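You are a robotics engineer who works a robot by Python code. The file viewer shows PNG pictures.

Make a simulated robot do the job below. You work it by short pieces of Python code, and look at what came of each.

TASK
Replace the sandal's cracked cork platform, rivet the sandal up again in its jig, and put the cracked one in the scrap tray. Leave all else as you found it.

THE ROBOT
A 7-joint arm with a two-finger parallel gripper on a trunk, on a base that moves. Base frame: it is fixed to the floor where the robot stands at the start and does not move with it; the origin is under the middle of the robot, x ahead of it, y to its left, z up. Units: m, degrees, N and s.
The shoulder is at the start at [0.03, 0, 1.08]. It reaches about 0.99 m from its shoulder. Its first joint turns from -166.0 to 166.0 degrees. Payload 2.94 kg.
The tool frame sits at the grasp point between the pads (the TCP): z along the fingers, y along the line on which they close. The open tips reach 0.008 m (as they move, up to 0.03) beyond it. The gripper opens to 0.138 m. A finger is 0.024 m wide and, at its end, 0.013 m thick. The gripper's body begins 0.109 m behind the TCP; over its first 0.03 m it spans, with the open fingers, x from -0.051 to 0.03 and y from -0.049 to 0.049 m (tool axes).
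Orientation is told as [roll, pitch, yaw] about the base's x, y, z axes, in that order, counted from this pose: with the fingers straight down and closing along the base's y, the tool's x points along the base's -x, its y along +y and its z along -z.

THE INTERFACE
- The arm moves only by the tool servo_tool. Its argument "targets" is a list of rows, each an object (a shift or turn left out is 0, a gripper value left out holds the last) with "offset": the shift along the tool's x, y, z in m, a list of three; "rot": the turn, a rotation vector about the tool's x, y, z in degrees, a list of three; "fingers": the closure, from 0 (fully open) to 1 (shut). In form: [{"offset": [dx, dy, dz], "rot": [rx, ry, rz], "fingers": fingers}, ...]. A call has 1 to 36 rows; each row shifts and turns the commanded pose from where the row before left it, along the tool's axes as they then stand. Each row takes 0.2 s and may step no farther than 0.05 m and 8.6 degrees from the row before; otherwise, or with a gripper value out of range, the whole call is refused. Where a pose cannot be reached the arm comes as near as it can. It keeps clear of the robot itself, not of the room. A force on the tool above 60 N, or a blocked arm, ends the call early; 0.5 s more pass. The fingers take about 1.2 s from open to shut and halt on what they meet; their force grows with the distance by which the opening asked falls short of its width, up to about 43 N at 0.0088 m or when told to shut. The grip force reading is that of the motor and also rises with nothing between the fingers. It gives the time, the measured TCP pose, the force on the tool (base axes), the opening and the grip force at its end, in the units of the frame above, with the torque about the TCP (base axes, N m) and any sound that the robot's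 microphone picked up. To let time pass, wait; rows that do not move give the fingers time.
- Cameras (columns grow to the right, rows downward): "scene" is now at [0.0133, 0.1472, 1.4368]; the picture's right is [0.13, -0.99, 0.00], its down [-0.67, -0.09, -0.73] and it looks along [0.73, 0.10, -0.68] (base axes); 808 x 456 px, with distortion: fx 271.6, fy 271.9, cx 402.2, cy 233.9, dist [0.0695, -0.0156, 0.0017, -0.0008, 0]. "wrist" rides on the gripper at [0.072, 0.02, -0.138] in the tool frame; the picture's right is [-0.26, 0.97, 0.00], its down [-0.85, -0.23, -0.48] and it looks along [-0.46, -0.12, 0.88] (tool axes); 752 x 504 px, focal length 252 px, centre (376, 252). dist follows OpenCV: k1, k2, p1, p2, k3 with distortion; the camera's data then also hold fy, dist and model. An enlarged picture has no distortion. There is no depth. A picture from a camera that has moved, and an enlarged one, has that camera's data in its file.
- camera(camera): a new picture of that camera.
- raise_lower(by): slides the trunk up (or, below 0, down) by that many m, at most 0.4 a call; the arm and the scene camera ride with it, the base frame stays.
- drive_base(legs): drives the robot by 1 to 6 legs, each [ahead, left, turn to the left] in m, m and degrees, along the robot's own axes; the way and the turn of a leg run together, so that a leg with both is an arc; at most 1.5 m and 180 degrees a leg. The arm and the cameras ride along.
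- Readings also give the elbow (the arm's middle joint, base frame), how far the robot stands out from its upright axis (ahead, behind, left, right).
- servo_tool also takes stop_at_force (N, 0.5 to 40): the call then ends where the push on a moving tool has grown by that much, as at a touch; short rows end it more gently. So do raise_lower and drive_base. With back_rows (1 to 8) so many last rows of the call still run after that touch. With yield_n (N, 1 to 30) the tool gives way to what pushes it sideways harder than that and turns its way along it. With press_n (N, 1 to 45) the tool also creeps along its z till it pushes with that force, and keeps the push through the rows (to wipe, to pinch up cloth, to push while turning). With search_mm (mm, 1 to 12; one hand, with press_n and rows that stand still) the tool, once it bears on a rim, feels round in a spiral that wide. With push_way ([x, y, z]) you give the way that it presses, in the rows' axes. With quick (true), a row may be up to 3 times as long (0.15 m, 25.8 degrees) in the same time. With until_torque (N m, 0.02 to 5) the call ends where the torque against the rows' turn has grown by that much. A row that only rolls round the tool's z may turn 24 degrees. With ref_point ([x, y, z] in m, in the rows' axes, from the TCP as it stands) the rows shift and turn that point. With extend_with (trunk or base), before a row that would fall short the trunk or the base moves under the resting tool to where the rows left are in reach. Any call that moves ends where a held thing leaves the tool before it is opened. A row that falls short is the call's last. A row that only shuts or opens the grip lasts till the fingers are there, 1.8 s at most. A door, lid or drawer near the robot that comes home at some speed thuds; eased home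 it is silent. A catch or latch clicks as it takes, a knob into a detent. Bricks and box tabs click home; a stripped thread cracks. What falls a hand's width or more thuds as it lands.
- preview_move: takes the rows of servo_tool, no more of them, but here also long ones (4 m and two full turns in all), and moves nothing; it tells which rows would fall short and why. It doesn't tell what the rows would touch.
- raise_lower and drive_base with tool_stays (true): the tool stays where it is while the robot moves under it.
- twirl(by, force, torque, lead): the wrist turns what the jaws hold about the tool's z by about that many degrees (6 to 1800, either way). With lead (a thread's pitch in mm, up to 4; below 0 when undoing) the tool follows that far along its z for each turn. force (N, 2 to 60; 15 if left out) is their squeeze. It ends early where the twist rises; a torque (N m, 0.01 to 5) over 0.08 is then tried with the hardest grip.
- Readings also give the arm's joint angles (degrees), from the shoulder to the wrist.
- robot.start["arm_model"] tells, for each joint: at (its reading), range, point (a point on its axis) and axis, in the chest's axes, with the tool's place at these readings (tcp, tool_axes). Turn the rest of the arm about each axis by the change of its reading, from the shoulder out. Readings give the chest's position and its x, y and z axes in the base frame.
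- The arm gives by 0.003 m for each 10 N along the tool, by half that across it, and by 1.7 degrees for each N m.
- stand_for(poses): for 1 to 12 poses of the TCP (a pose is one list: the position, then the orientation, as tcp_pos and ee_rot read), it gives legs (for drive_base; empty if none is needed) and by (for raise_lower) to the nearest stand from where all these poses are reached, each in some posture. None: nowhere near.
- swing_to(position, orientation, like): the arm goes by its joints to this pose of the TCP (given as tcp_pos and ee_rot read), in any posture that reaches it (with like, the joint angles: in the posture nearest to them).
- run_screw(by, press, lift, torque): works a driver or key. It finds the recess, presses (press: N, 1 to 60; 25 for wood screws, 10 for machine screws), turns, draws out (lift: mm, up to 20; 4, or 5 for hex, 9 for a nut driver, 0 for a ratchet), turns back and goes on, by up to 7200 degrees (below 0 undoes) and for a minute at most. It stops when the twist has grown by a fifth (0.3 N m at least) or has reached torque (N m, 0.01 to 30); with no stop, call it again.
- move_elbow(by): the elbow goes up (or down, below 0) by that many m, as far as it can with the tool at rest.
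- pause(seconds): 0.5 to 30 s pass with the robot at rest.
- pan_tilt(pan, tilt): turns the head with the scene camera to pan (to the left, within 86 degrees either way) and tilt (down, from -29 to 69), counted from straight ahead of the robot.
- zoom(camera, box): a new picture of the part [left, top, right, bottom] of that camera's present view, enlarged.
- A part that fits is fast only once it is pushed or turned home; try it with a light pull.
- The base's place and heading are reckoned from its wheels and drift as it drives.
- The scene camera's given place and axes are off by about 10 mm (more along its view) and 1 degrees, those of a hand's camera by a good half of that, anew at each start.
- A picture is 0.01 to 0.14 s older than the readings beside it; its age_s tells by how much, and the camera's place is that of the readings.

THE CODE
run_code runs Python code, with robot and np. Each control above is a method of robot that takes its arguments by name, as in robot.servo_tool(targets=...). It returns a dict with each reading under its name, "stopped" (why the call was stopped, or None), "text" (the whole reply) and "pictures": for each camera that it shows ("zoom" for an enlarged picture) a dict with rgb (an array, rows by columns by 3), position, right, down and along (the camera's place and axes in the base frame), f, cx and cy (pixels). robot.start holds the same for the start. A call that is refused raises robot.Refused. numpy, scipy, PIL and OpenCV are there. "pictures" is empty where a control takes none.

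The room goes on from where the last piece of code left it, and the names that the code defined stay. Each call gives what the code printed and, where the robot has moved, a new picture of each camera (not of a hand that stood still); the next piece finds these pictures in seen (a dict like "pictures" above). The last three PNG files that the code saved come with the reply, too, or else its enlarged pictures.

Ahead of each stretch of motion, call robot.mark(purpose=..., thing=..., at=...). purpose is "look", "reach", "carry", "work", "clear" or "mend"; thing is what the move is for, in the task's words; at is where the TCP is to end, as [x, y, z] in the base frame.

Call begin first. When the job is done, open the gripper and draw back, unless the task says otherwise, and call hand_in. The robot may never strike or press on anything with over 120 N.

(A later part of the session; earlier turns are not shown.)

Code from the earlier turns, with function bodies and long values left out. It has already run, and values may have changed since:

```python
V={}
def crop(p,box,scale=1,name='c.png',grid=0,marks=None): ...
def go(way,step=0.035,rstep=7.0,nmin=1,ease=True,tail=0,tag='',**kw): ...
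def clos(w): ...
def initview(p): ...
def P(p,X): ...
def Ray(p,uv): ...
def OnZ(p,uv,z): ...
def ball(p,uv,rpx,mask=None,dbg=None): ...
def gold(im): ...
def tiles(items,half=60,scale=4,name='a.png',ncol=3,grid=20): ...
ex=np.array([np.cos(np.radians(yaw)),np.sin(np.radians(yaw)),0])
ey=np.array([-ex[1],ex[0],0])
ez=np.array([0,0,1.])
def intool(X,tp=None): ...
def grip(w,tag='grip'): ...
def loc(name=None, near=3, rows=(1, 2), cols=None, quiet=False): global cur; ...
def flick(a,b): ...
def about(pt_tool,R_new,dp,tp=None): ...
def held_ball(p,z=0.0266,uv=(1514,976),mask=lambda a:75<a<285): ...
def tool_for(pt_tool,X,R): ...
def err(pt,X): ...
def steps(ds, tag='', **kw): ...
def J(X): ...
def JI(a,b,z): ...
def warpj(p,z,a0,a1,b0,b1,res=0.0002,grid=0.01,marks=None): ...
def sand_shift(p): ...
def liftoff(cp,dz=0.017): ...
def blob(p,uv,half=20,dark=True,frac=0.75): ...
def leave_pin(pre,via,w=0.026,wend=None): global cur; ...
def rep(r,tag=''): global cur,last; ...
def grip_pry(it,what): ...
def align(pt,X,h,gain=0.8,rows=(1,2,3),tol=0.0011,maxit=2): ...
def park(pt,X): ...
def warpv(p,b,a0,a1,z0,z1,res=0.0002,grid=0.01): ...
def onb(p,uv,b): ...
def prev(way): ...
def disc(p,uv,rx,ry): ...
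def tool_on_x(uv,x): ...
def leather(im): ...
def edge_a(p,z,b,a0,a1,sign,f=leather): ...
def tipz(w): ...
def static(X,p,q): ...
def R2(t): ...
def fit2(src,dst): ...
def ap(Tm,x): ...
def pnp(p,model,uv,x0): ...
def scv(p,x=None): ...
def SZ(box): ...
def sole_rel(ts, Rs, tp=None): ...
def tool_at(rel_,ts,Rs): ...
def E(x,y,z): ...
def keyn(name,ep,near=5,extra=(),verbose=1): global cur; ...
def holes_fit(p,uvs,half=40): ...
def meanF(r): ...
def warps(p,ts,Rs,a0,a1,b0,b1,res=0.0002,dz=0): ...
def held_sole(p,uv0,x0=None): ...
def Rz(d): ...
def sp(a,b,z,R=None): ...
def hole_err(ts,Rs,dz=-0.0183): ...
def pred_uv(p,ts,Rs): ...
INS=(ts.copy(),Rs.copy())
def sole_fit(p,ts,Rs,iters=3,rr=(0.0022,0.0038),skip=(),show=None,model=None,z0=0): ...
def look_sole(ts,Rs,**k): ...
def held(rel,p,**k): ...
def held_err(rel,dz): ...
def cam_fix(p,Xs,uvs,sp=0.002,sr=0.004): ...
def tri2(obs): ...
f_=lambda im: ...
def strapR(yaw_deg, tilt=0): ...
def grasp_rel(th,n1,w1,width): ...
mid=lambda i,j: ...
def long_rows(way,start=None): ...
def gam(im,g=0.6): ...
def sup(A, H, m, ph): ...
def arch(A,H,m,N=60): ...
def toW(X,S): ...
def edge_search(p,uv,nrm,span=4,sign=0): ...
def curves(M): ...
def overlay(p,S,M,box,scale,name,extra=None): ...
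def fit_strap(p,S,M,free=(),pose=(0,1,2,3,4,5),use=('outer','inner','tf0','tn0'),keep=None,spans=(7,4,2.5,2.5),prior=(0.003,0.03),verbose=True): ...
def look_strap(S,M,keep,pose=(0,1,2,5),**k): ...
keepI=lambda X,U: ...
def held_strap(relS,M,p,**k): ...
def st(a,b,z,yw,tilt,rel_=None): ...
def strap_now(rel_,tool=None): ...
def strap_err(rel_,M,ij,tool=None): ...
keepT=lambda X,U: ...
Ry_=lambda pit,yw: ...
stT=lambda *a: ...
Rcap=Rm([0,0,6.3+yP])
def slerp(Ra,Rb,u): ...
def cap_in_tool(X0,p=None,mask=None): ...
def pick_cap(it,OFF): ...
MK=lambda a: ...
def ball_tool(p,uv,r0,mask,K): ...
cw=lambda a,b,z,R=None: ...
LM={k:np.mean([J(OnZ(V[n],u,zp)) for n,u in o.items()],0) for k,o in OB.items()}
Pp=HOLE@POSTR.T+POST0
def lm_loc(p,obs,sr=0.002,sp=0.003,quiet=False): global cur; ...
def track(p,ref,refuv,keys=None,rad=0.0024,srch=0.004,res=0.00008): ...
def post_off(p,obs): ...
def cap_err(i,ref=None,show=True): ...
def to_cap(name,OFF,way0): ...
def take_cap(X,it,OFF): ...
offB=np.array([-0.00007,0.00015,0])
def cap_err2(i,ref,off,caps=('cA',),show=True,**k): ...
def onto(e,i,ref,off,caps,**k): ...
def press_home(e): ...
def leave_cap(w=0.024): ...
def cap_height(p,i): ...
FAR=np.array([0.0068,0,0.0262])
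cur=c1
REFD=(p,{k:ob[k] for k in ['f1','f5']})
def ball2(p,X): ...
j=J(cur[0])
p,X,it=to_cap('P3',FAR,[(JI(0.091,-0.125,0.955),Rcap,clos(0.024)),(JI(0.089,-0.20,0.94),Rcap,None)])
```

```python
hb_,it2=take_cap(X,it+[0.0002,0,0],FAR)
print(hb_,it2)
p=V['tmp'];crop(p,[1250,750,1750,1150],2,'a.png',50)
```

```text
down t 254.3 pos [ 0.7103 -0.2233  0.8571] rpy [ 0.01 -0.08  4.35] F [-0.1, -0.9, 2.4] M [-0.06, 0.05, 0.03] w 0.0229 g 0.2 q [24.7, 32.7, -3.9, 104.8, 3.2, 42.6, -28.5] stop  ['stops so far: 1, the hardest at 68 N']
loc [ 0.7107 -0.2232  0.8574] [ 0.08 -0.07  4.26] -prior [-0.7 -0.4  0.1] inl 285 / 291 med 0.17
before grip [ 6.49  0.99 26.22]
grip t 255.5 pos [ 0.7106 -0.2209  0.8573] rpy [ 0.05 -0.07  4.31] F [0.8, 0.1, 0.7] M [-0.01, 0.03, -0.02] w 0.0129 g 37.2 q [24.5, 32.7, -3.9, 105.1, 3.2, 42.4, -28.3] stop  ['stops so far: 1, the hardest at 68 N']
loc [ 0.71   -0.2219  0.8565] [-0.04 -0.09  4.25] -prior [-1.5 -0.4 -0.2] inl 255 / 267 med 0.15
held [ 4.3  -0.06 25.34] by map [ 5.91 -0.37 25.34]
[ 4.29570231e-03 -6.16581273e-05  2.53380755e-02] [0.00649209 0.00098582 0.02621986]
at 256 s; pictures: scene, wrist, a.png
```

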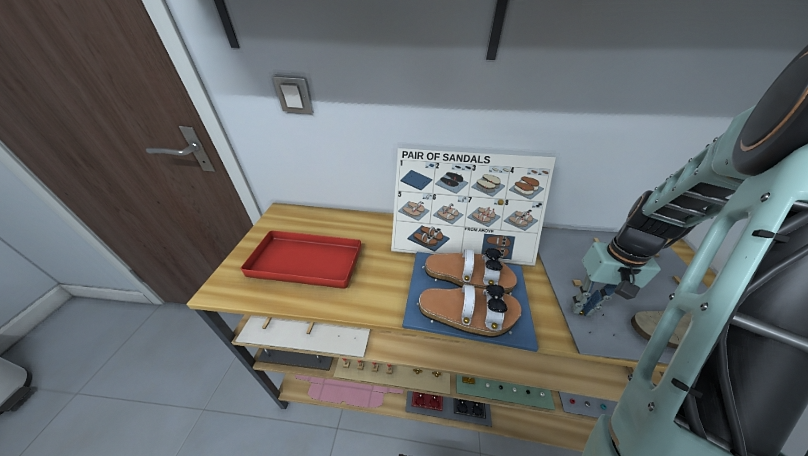

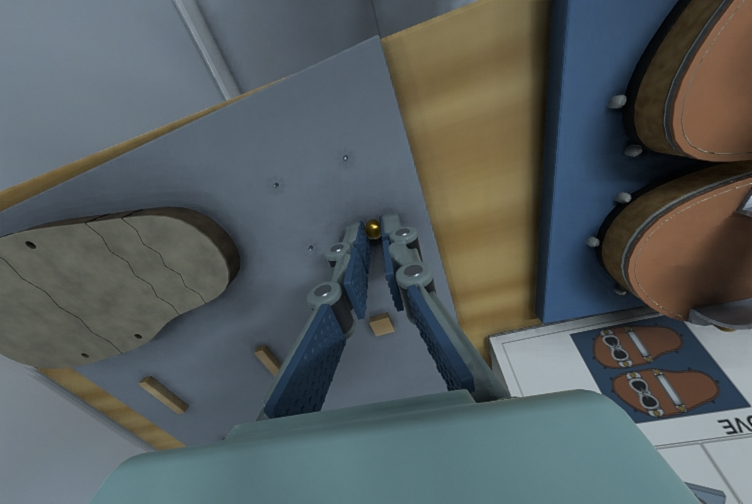

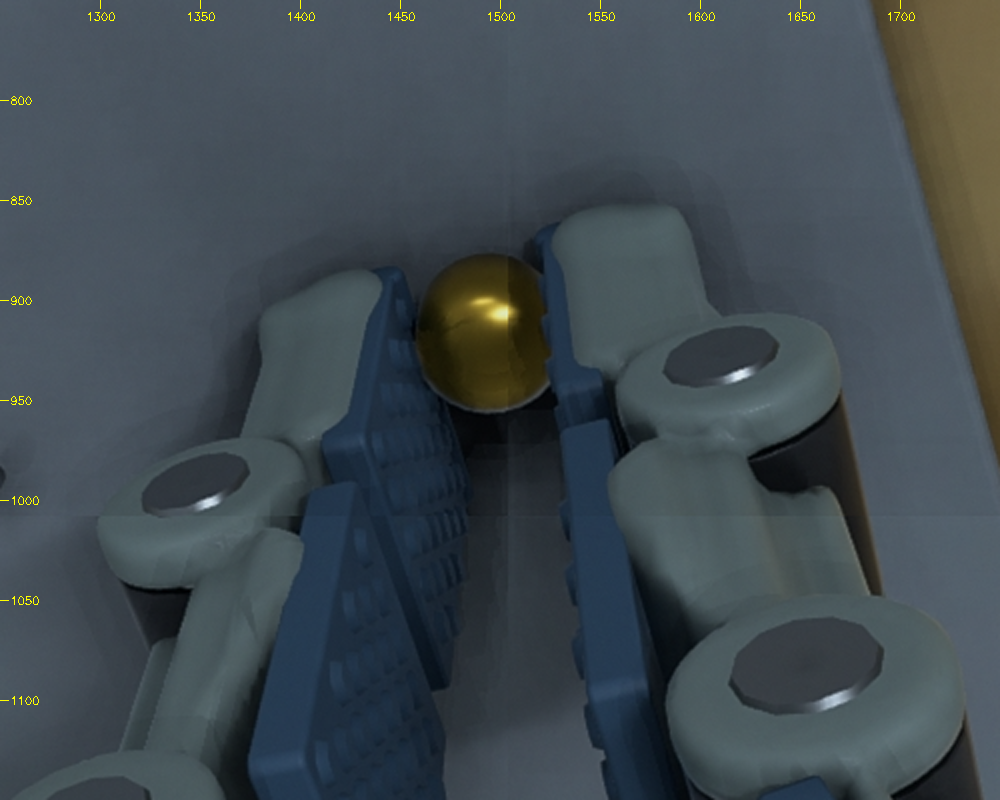

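```python
for uv in [(1495,915),(1494,917)]:
    c,an_,e=ball(p,uv,38,mask=lambda a:75<a<285);print(c,an_,e, 0.00665/an_)
    for z in (0.0253,0.0262): print(np.round(held_ball(p,z=z,uv=uv)*1000,2))
t_=np.linspace(0,2*np.pi,30);crop(p,[1420,850,1570,980],7,'a.png',10,marks=[c]+[c+an_*p['f']*np.array([np.cos(t),np.sin(t)]) for t in t_])
print(tipz(0.013),tipz(0.023), p['f'])
q=loc('tmp2',rows=None);print(np.round(intool(X)*1000,2))
```

```text
[1495.89838119  916.06566686] 0.03770734866121943 0.23332721818172075 0.17635819637563835
[ 4.3   0.19 25.3 ]
[ 3.92  0.07 26.2 ]
[1495.68289717  916.06253974] 0.037632595911691304 0.23390337279735718 0.1767085113024065
[ 4.31  0.2  25.3 ]
[ 3.92  0.09 26.2 ]
0.028808124484318402 0.02969252653426279 1008.7
loc [ 0.7101 -0.222   0.8565] [-0.03 -0.09  4.26] -prior [-1.5 -0.4 -0.2] inl 253 / 265 med 0.17
[ 5.94 -0.35 25.3 ]
at 256 s; pictures: a.png
```

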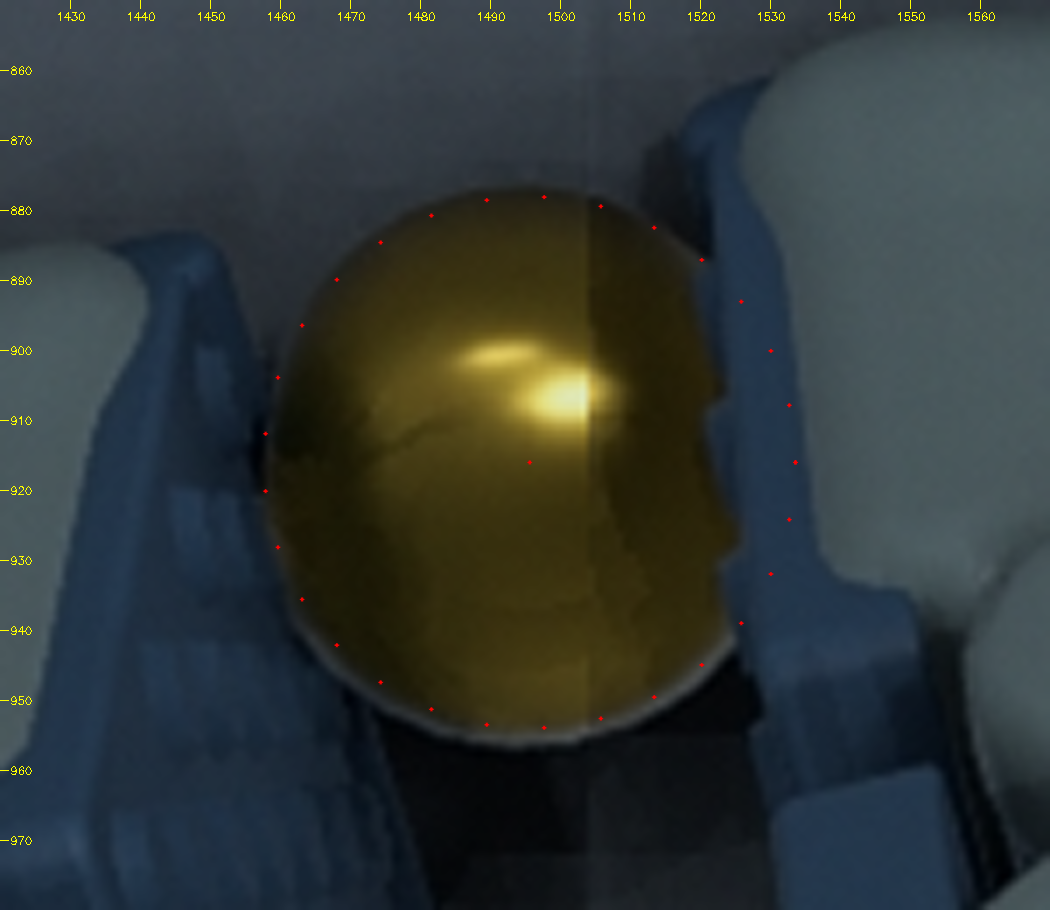

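```python
q=V['W36']
for nm,uv in dict(Ewl=(1710,880),Ewr=(1797,855),Cwl=(1685,688),Cwl2=(1703,697),Ctab=(1716,747),Ctab2=(1768,733)).items():
    print(nm,np.round(J(OnZ(q,uv,0.8656))*1000,1))
c=ball(q,(1757,845),30)[0];print('E',np.round(J(OnZ(q,c,0.8705))*1000,1))
print(INS)
crop(q,[1620,560,1900,900],4,'a.png',20)
```

```text
Ewl [121.1 -24.7 865.6]
Ewr [121.   -3.7 865.6]
Cwl [ 75.1 -20.9 865.6]
Cwl2 [ 78.2 -17.5 865.6]
Ctab [ 89.9 -16.9 865.6]
Ctab2 [ 90.3  -5.2 865.6]
E [113.6 -13.2 870.5]
(array([ 0.02120979, -0.49760973,  0.85609224]), array([[ 9.98106458e-01, -6.15087098e-02, -4.20220953e-04],
       [ 6.15094700e-02,  9.98104221e-01,  2.13294517e-03],
       [ 2.88229601e-04, -2.15475391e-03,  9.99997637e-01]]))
at 256 s; pictures: a.png
```

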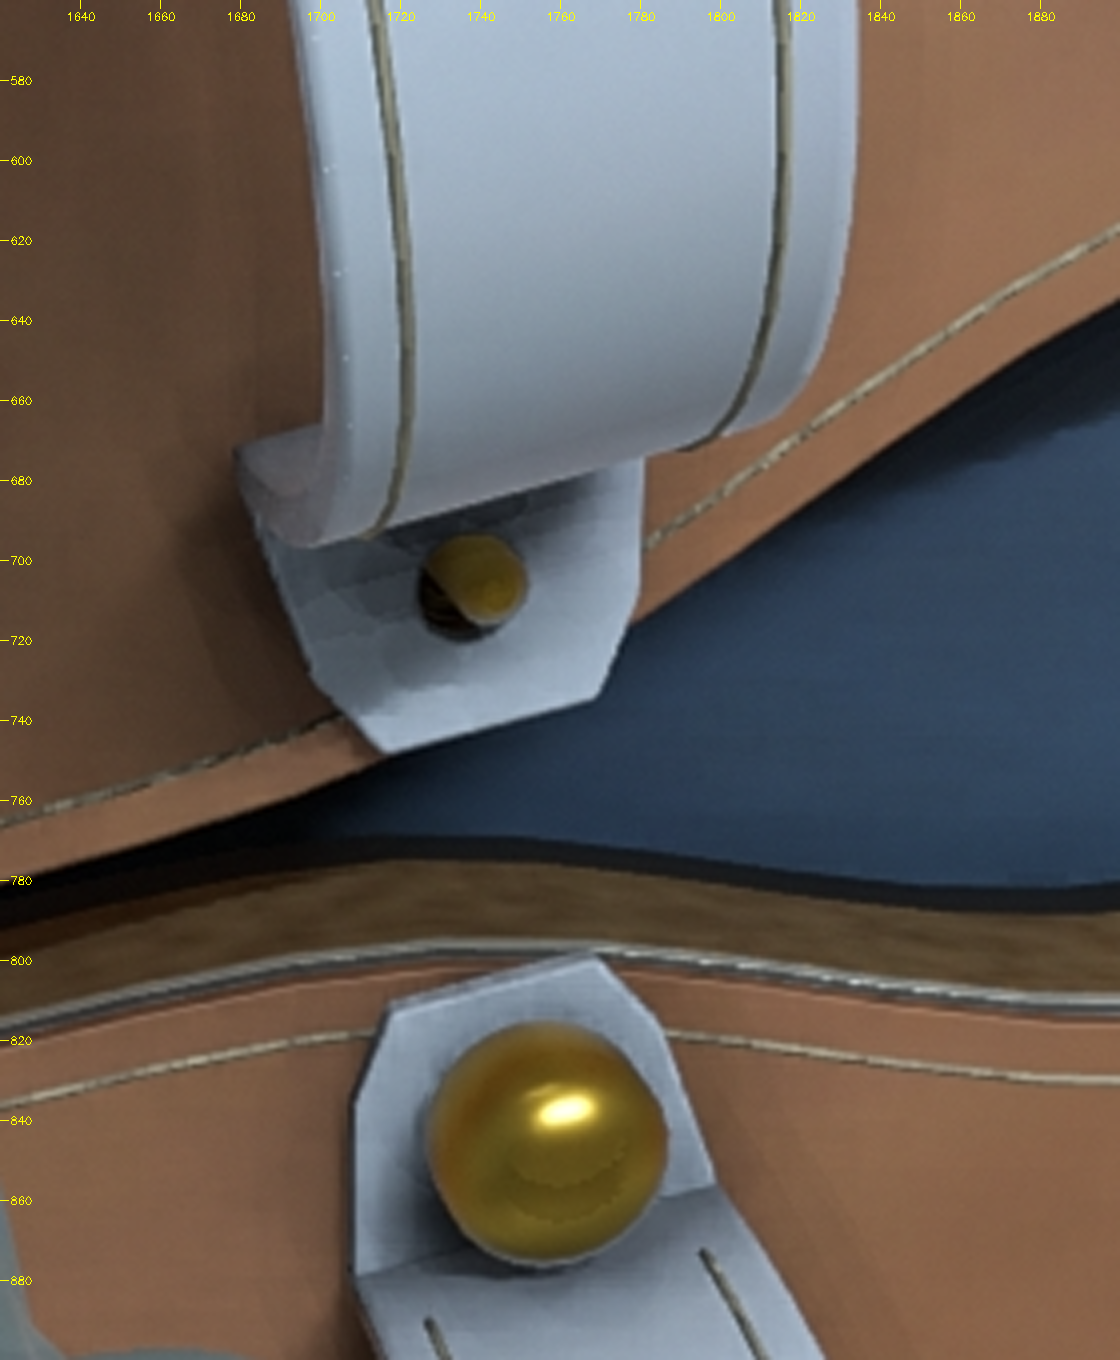

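```python
def tz(p,uv,z):
    t,R=p['tool'];o=(p['c']-t)@R;d=Ray(p,uv)@R;return o+d*(z-o[2])/d[2]
def ty(p,uv,y):
    t,R=p['tool'];o=(p['c']-t)@R;d=Ray(p,uv)@R;return o+d*(y-o[1])/d[1]
for uv in [(1447,884),(1425,885),(1560,853)]: print(uv,np.round(tz(p,uv,0.0280)*1000,1))
for uv in [(1447,888),(1415,975),(1485,995)]: print(uv,np.round(ty(p,uv,-0.0064)*1000,1))
print('hole C',np.round(J(OnZ(q,(1737,707.5),0.8656))*1000,2), 'wall',np.round(J(OnZ(q,(1680,680),0.8656))*1000,2),np.round(J(OnZ(q,(1679,673),0.8656))*1000,2))
t,R=p['tool']
mk=[P(p,t+R@np.array([x,y,z])) for x in (0.012,-0.012) for y in (-0.0064,0.0064) for z in np.arange(0.0288,-0.02,-0.004)]
crop(p,[1350,820,1650,1120],4,'a.png',20,marks=mk)
```

```text
(1447, 884) [11.4 -6.8 28. ]
(1425, 885) [ 12.2 -10.6  28. ]
(1560, 853) [11.8 13.9 28. ]
(1447, 888) [12.1 -6.4 24.2]
(1415, 975) [ 18.7  -6.4 -20.9]
(1485, 995) [-12.   -6.4  28. ]
hole C [ 82.65 -10.77 865.6 ] wall [ 73.13 -21.54 865.6 ] [ 71.62 -21.43 865.6 ]
at 256 s; pictures: a.png
```

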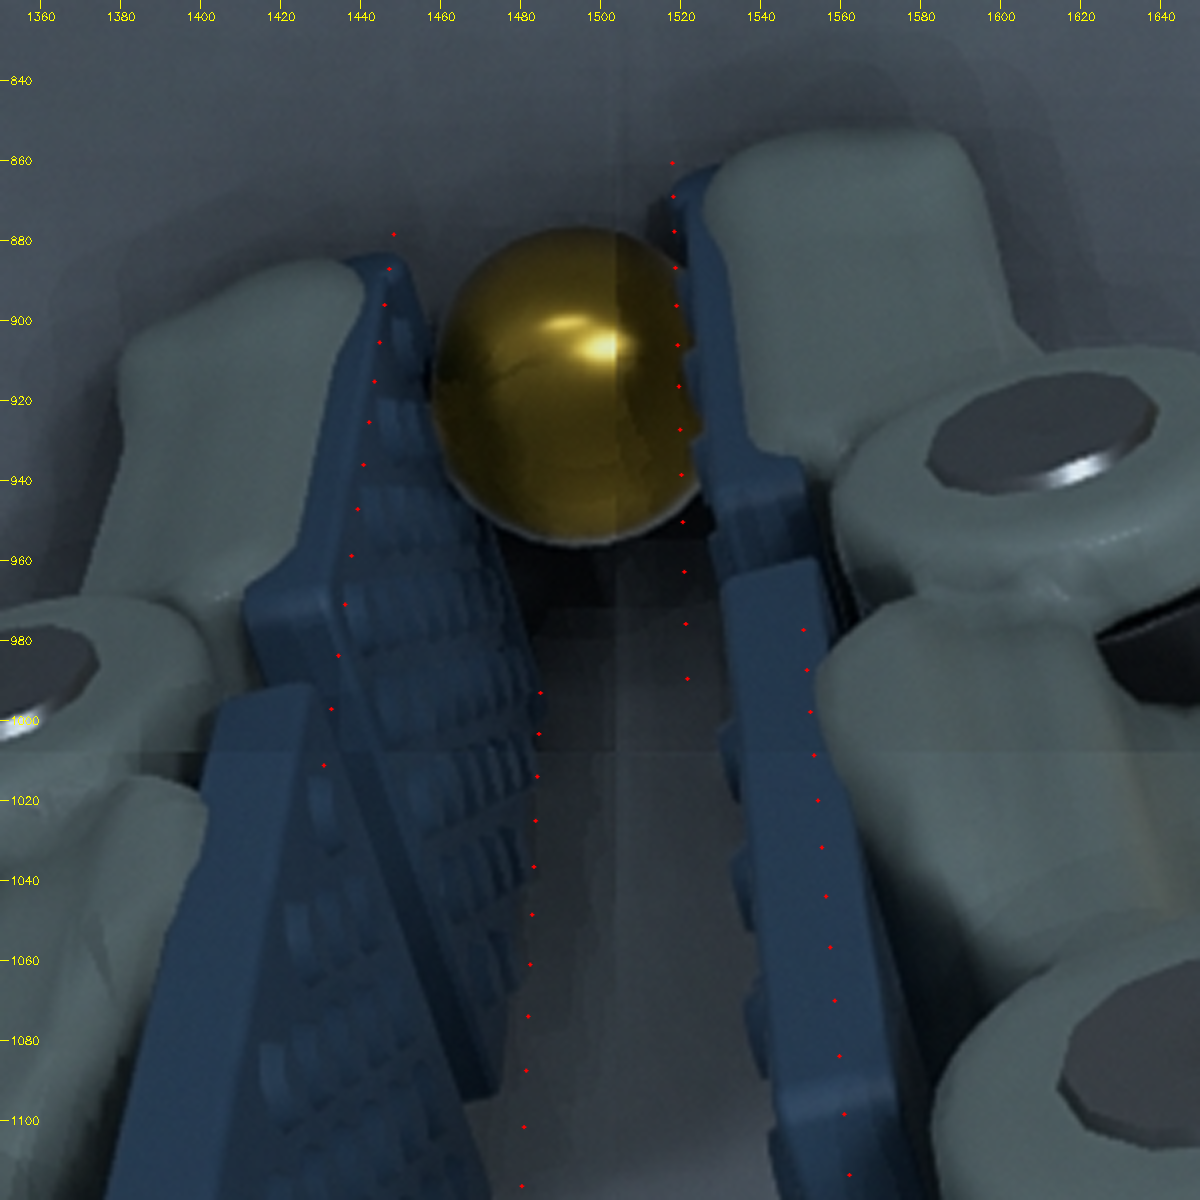

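```python
robot.mark(purpose='reach',thing='rivet cap',at=(cur[0]+cur[1]@np.array([-0.0027,0,-0.0004])).tolist())
r=robot.servo_tool(targets=[{'fingers':clos(0.018)},{'offset':[-0.0014,0,-0.0004],'fingers':clos(0.018)},{'offset':[-0.0013,0,0]}]);rep(r,'shift')
p=loc('tmp',rows=None)
c,an_,e=ball(p,(1492,900),37,mask=lambda a:60<a<300);X=OnZ(p,c,0.8312);it=intool(X);print(c,np.round(J(X)*1000,1),np.round(it*1000,2))
crop(p,[1350,820,1650,1120],3,'a.png',20,marks=[c])
```

```text
shift t 256.7 pos [ 0.7138 -0.2204  0.8572] rpy [-0.01 -0.06  4.31] F [0.6, -0.2, 0.4] M [0.02, 0.0, -0.01] w 0.018 g 0.1 q [24.3, 32.9, -3.9, 104.5, 3.2, 42.7, -28.1] stop  ['stops so far: 1, the hardest at 68 N']
loc [ 0.713  -0.2214  0.8571] [-0.06 -0.08  4.27] -prior [-1.7 -0.6  0.2] inl 262 / 269 med 0.14
[1490.28206658  899.59169876] [  83.3 -287.9  831.2] [ 7.38  0.06 25.84]
at 257 s; pictures: scene, wrist, a.png
```

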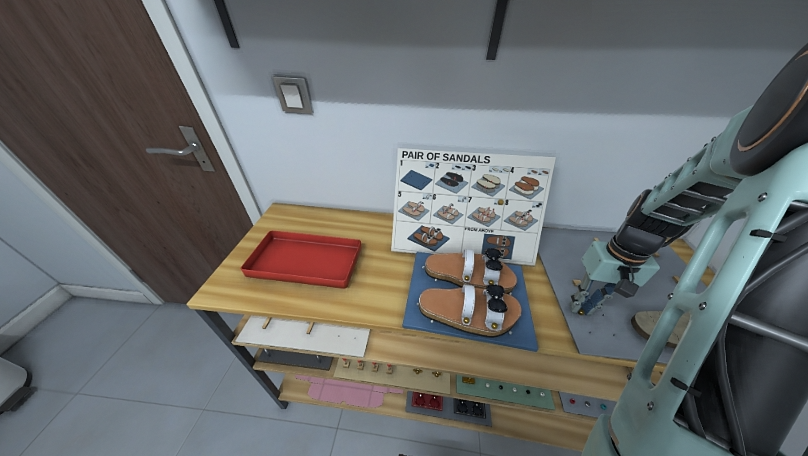

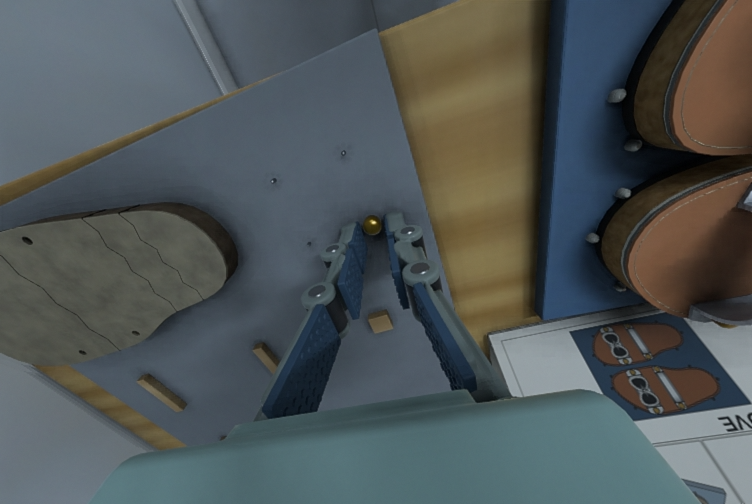

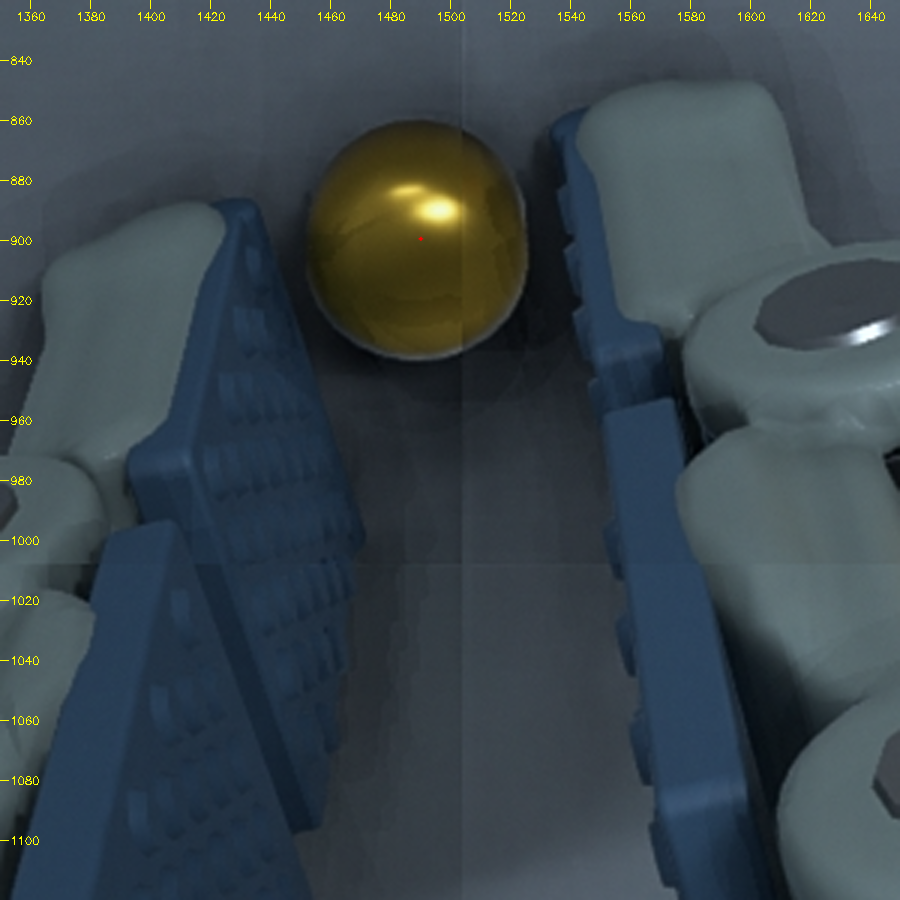

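```python
r=robot.servo_tool(targets=[{'fingers':clos(0.003)}]);rep(r,'grip')
p=loc('tmp',rows=None)
zc=intool(X)[2];hb=held_ball(p,z=zc,uv=(1490,899))+[0,-0.00025,0];print('held',np.round(hb*1000,2),'by map',np.round(intool(X)*1000,2))
crop(p,[1350,820,1650,1120],3,'a.png',20)
```

```text
grip t 257.5 pos [ 0.7136 -0.2218  0.8573] rpy [-0.15 -0.09  4.41] F [-0.1, -0.5, -0.8] M [0.0, -0.04, 0.01] w 0.0127 g 34.5 q [24.4, 32.8, -3.9, 104.7, 3.2, 42.6, -28.1] stop  ['mean force: [0.05, -0.06, -0.06]', 'stops so far: 1, the hardest at 68 N']
loc [ 0.712  -0.2216  0.8571] [-0.04 -0.07  4.28] -prior [-1.6 -0.   0.1] inl 278 / 280 med 0.16
held [ 6.41  0.09 25.91] by map [ 6.32  0.16 25.91]
at 258 s; pictures: scene, wrist, a.png
```

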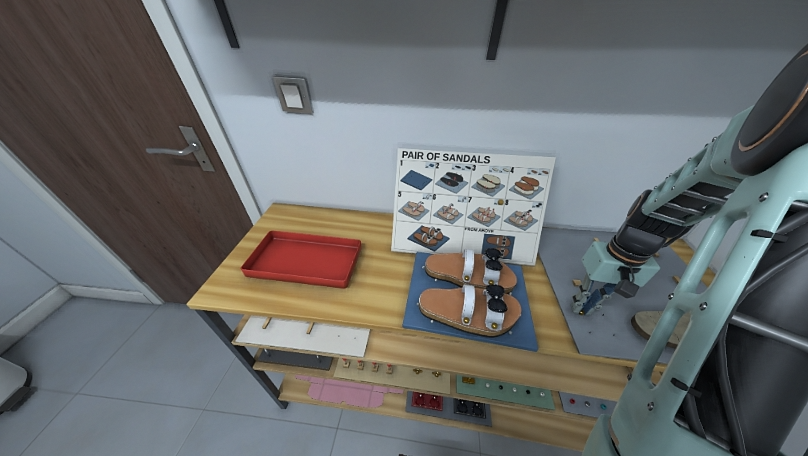

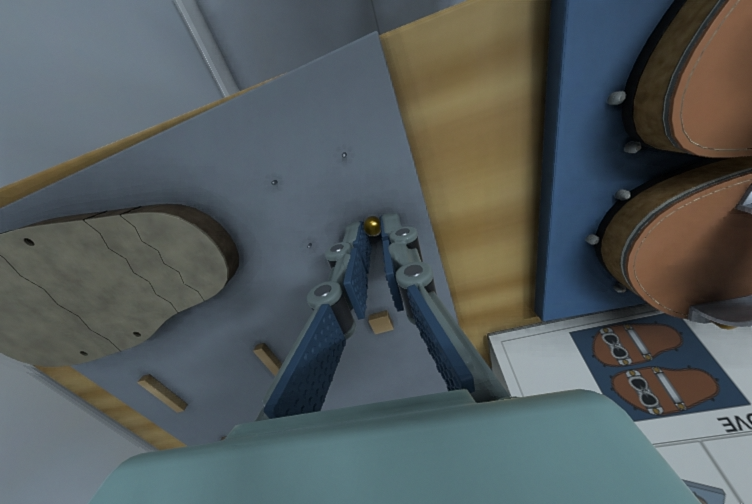

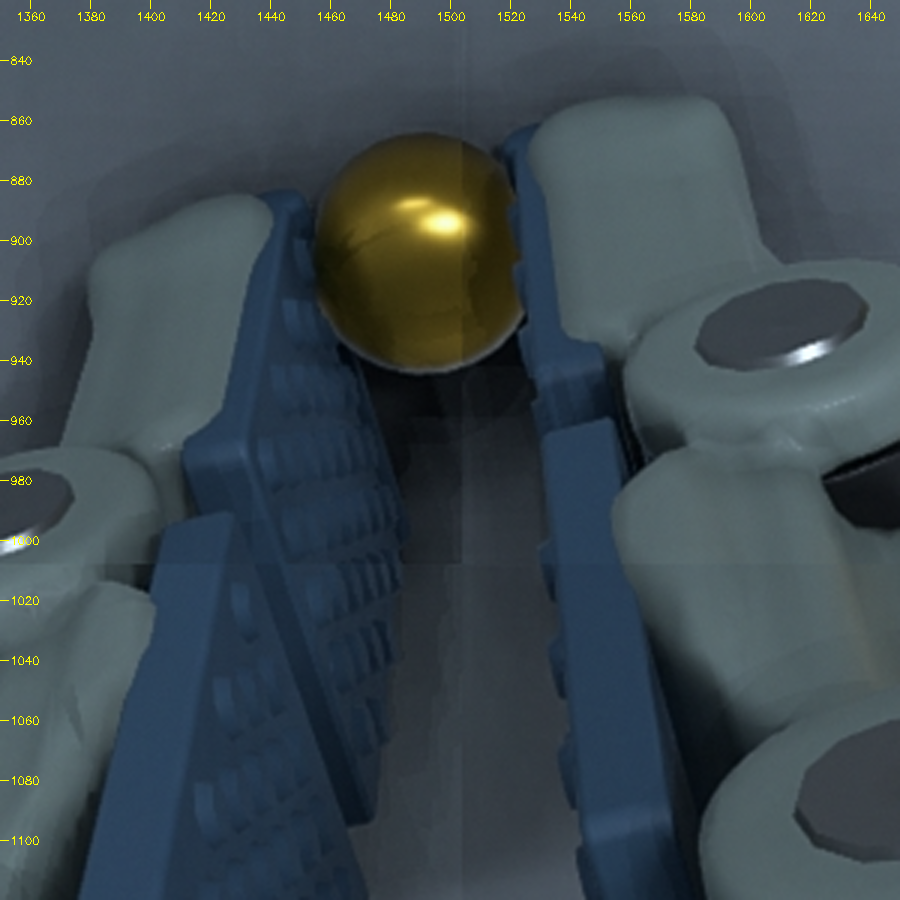

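```python
robot.mark(purpose='carry',thing='rivet cap',at=cw(Pp[2][0],Pp[2][1],0.8735)[0].tolist())
r=steps([0.002*ez,0.004*ez],tag='off pin',stop_at_force=6)
if not r['stopped']:
    r=go([cw(0.0835,-0.286,0.852),cw(0.086,-0.235,0.902),cw(0.088,-0.14,0.929),cw(0.088,-0.035,0.929),cw(0.0875,-0.0115,0.918),cw(0.0862,-0.0104,0.884)],step=0.033,tag='carry')
    p=loc('tmp',rows=None)
    h2=held_ball(p,z=hb[2],uv=(1492,903))+[0,-0.00025,0];print('held',np.round(h2*1000,2))
    e=J(cur[0]+cur[1]@hb)-Pp[2]-offB;print(np.round(e*1000,2))
    tiles([(p,P(p,JI(*LM[k])),[P(p,JI(*LM[k]))]) for k in ('C','f1','f5','cA','cB','n6')],half=30,scale=6,ncol=3,grid=10,name='c.png')
    crop(p,[1250,700,1750,1150],2,'a.png',50)
```

```text
off pin t 258.3 pos [ 0.713  -0.2206  0.8632] rpy [-0.07 -0.05  4.4 ] F [0.0, 0.6, 0.2] M [-0.02, 0.0, -0.01] w 0.0127 g 34.2 q [24.2, 32.4, -3.9, 104.3, 3.1, 43.4, -28.0] stop  ['stops so far: 1, the hardest at 68 N']
carry t 261.2 pos [0.6863 0.0541 0.909 ] rpy [ 0.07 -0.11  4.38] F [0.4, -0.6, -0.5] M [-0.02, -0.01, 0.01] w 0.0127 g 34.6 q [-4.4, 21.6, 2.8, 112.8, -1.4, 45.7, 9.9] stop  ['stops so far: 1, the hardest at 68 N']
loc [0.6864 0.0529 0.9092] [-0.02 -0.02  4.25] -prior [-1.2 -0.6  0. ] inl 200 / 205 med 0.25
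held [ 6.44  0.07 25.91]
[ 6.36 -2.16 11.57]
at 261 s; pictures: scene, wrist, c.png, a.png
```

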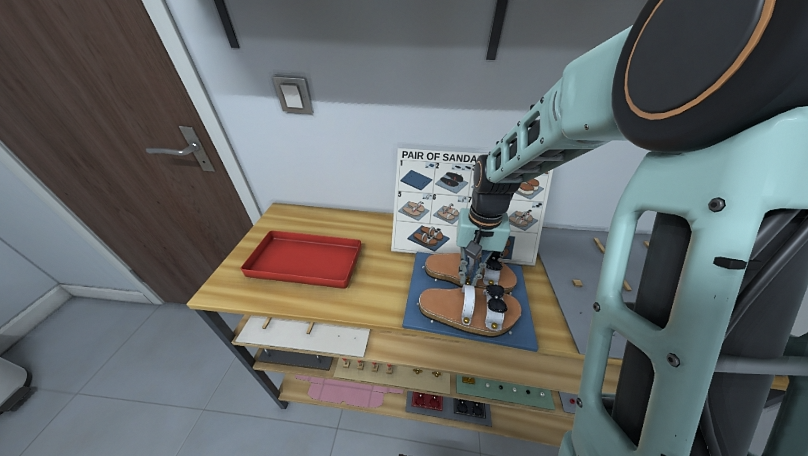

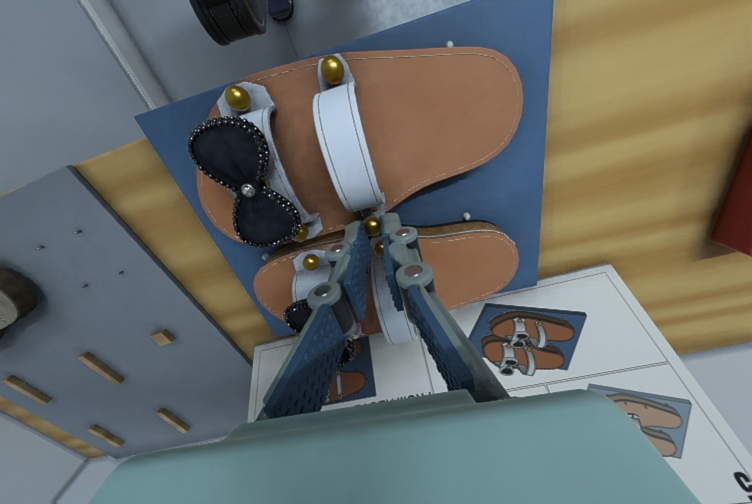

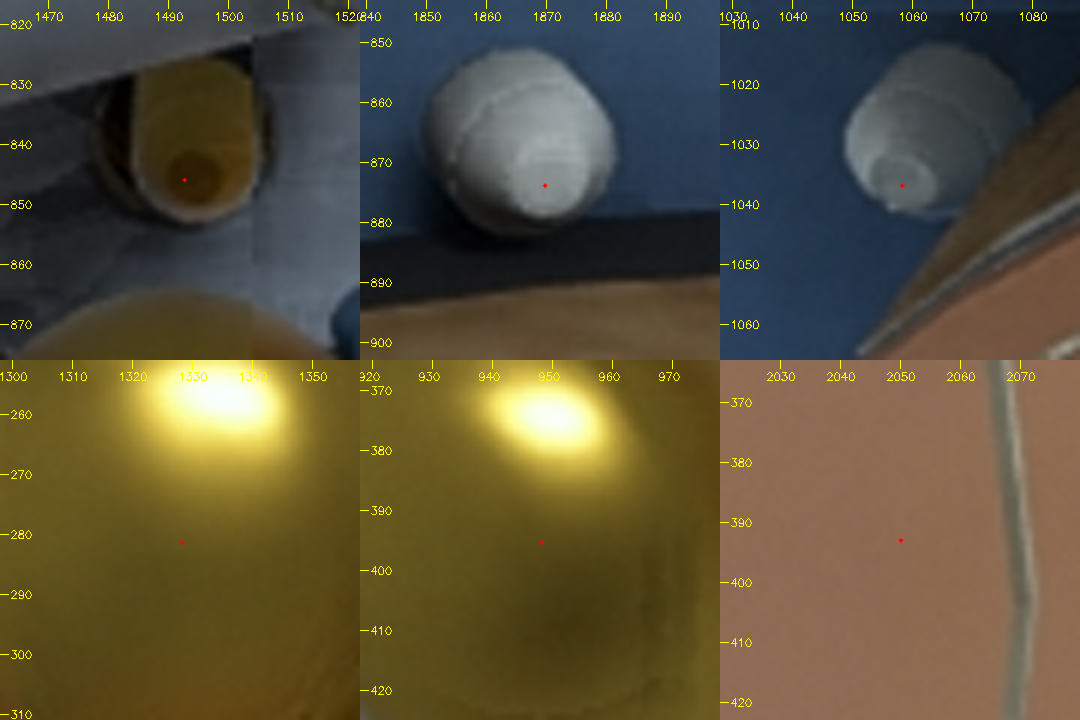

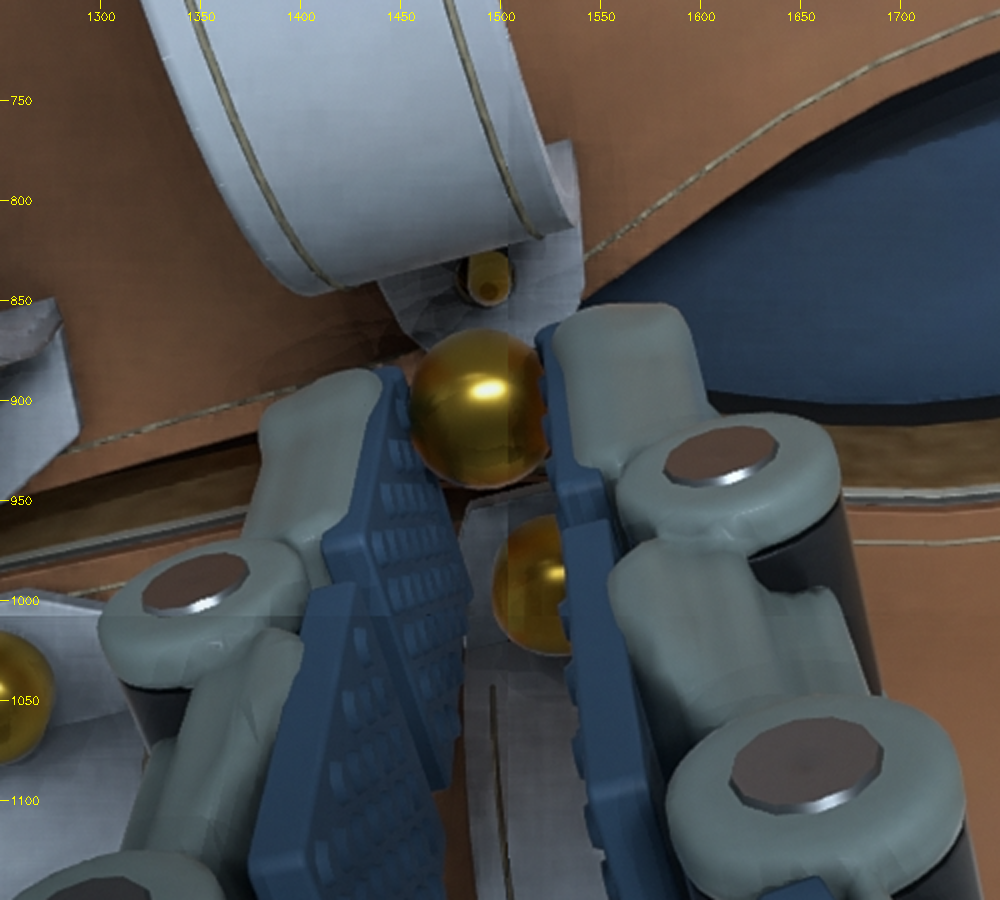

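```python
print('by loc',np.round(J(OnZ(p,(1494.5,845.7),Pp[2][2]))*1000,2))
ob=track(p,*REFD);print(ob)
ob={'f1':(1870.2,873.5),'f5':(1057.8,1036.0)}
for kk in ('cA','cB'): ob[kk]=ball(p,P(p,JI(*LM[kk])),0.00665/np.linalg.norm(JI(*LM[kk])-p['c'])*p['f'])[0]
initview(p);lm_loc(p,ob)
Cn=J(OnZ(p,(1494.5,845.7),Pp[2][2]));print('by lm',np.round(Cn*1000,2),np.round(Pp[2]*1000,2))
REFC=(p,{k:ob[k] for k in ('f1','f5')})
Pp[2]=Cn
e=J(cur[0]+cur[1]@hb)-Pp[2]-offB;print(np.round(e*1000,2))
```

```text
by loc [ 81.71 -10.05 871.69]
{'f1': array([1870.91506285,  873.29279271]), 'f5': array([1059.34345142, 1035.72471672])}
lm [ 94.48 -12.84 909.36] [0.02 0.04 4.3 ] -prior [-1.  -0.7  0.2] res {'f1': 0.3, 'f5': 0.8, 'cA': 0.7, 'cB': 1.0}
by lm [ 81.87 -10.2  871.69] [ 81.68 -10.37 871.69]
[ 6.27 -2.46 11.77]
at 261 s; pictures: none, as the robot has not moved
```

```python
Pp[2][:2]=[0.08179,-0.01012];e=J(cur[0]+cur[1]@hb)-Pp[2]-offB
d=-0.88*(e[0]*ex+e[1]*ey);dz=-(e[2]-0.007)
r=steps([d*0.45+dz*0.25*ez,d*0.4+dz*0.35*ez,d*0.15+dz*0.4*ez],tag='over',stop_at_force=5)
p,e,ob=cap_err2(2,REFC,offB,caps=('cA','cB'),srch=0.005)
crop(p,[1250,700,1750,1150],2,'a.png',50)
```

```text
over t 262.3 pos [0.6821 0.0552 0.904 ] rpy [-0.06  0.01  4.34] F [0.2, -0.5, -0.1] M [-0.01, 0.04, -0.01] w 0.0127 g 34.4 q [-4.8, 21.5, 2.9, 114.0, -1.5, 44.5, 10.4] stop  ['stops so far: 1, the hardest at 68 N']
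lm [ 89.84  -9.89 904.34] [-0.03 -0.02  4.31] -prior [-1.5 -0.2 -0.3] res {'f1': 0.5, 'f5': 0.6, 'cA': 0.2, 'cB': 0.2}
cap centre - post tip [1.73 0.38 6.74]
at 262 s; pictures: scene, wrist, c.png, a.png
```

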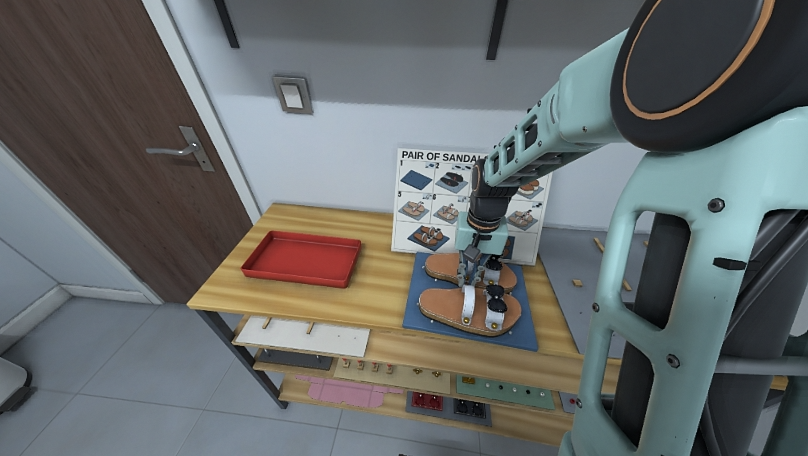

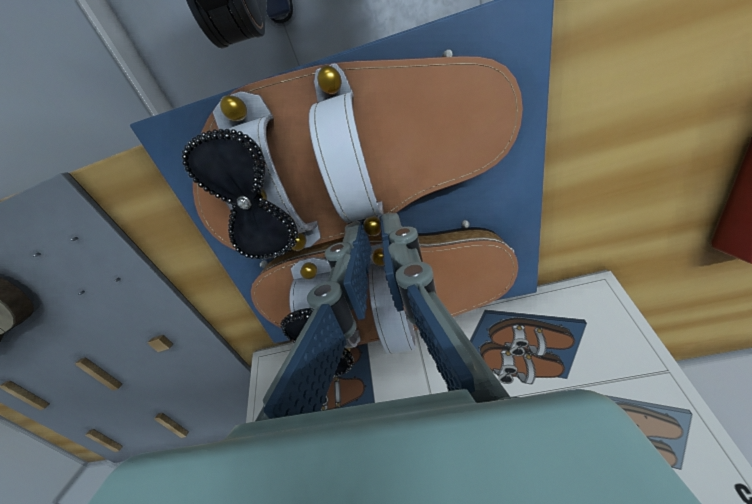

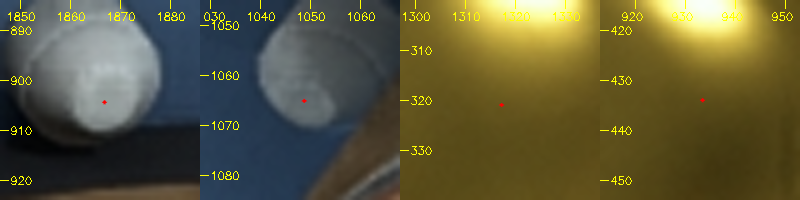

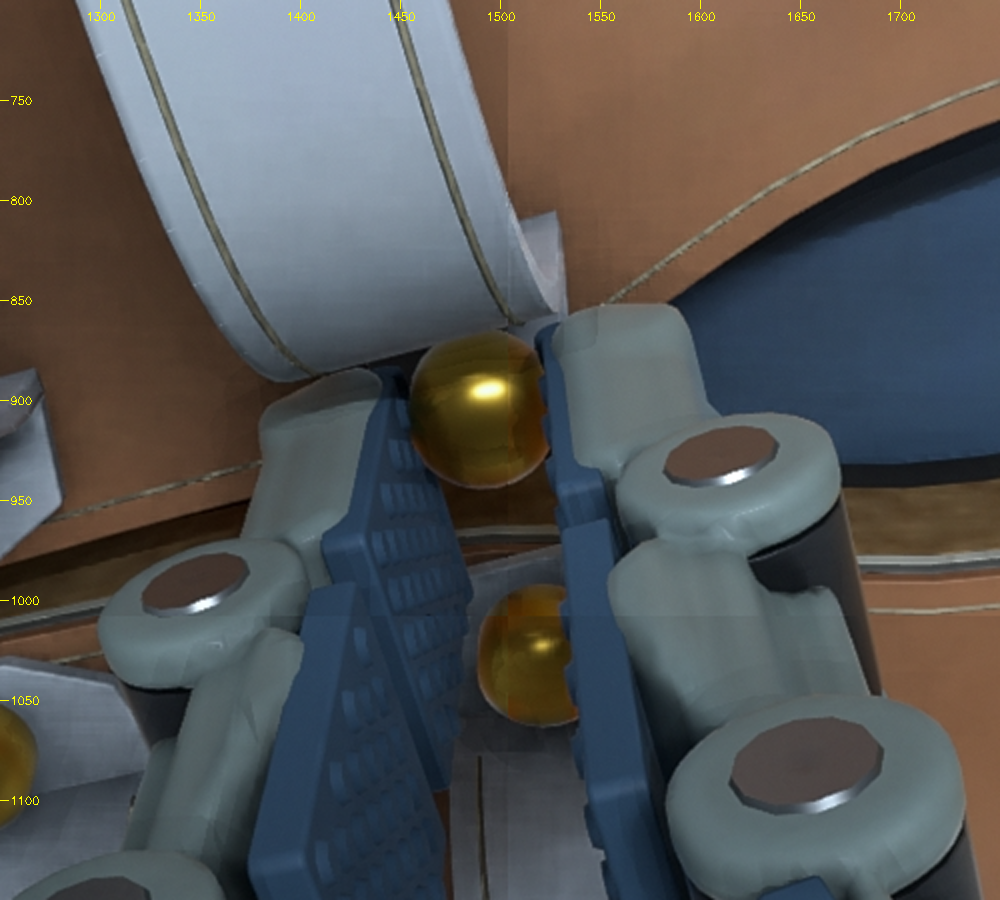

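```python
p,e,ob=onto(e*[0.75,0.8,1],2,REFC,offB,('cA','cB'),srch=0.005)
crop(p,[1250,700,1750,1150],2,'a.png',50)
```

```text
on t 263.9 pos [0.6799 0.0562 0.8996] rpy [-0.03 -0.18  4.34] F [0.0, 0.2, 3.1] M [-0.03, -0.01, -0.04] w 0.0127 g 34.8 q [-4.8, 21.7, 2.9, 114.7, -1.6, 43.5, 10.5] stop  ['stops so far: 1, the hardest at 68 N']
lm [ 87.36  -9.9  899.77] [-0.04  0.15  4.28] -prior [-1.3 -0.3  0.8] res {'f1': 0.8, 'f5': 1.6, 'cA': 1.3, 'cB': 1.8}
cap centre - post tip [-0.83  0.37  2.19]
at 264 s; pictures: scene, wrist, c.png, a.png
```

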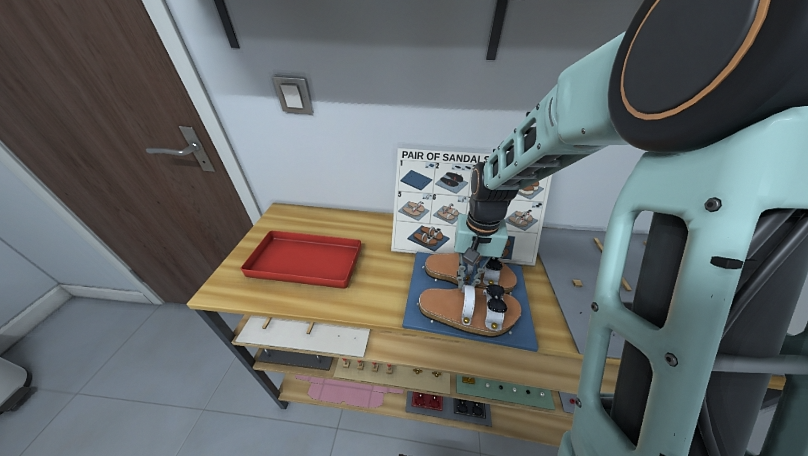

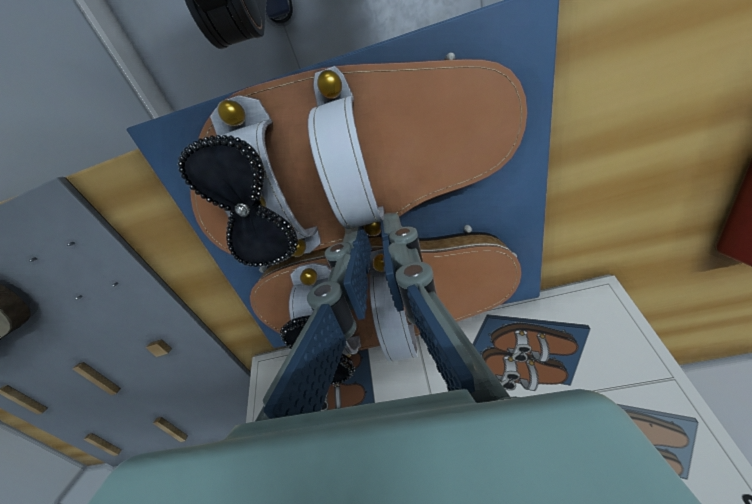

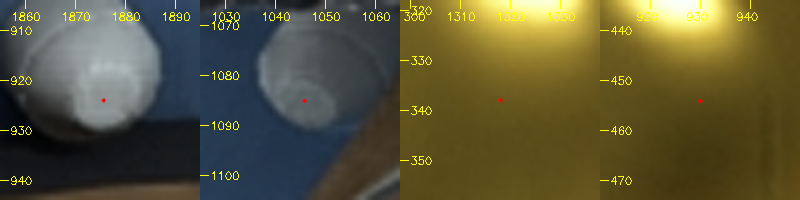

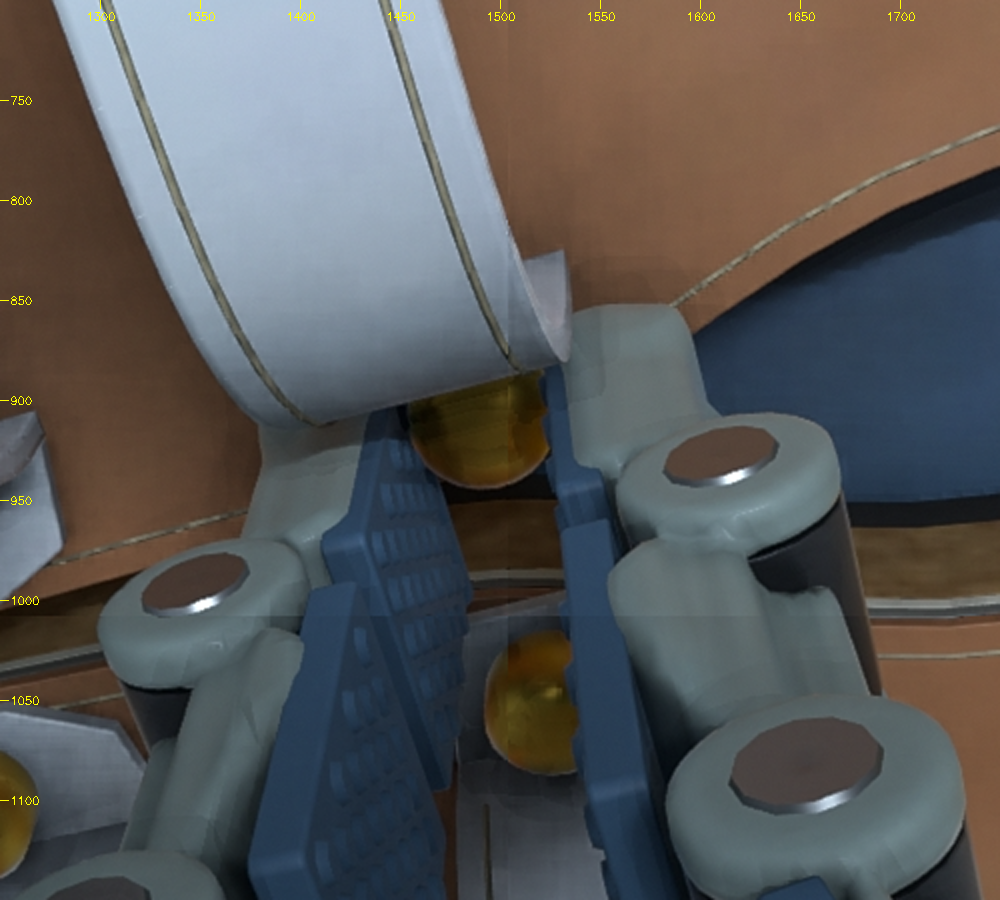

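```python
p2=loc('tmp2',rows=None)
e2=J(cur[0]+cur[1]@hb)-Pp[2]-offB;print(np.round(e2*1000,2))
for k in ('cA','cB'):
    c=ball(p2,P(p2,JI(*LM[k])),0.00665/np.linalg.norm(JI(*LM[k])-p2['c'])*p2['f'])[0];print(k,np.round(J(OnZ(p2,c,LM[k][2]))*1000,2),np.round(LM[k]*1000,2))
for k in ('f1','f5'): print(k,np.round(J(OnZ(p2,ob[k],LM[k][2]))*1000,2),np.round(LM[k]*1000,2))
```

```text
loc [0.6789 0.0549 0.8993] [-0.02 -0.13  4.25] -prior [-1.6 -0.2  0.3] inl 155 / 162 med 0.24
[-0.96  0.43  1.67]
cA [ -6.42  -7.19 870.53] [ -6.28  -7.3  870.53]
cB [-10.33 -67.17 870.37] [-10.28 -67.34 870.37]
f1 [123.04  62.99 840.54] [123.09  62.87 840.54]
f5 [ 107.15 -128.23  840.54] [ 107.53 -128.25  840.54]
at 264 s; pictures: 2457_zoom.png, 2458_zoom.png, 2459_zoom.png
```

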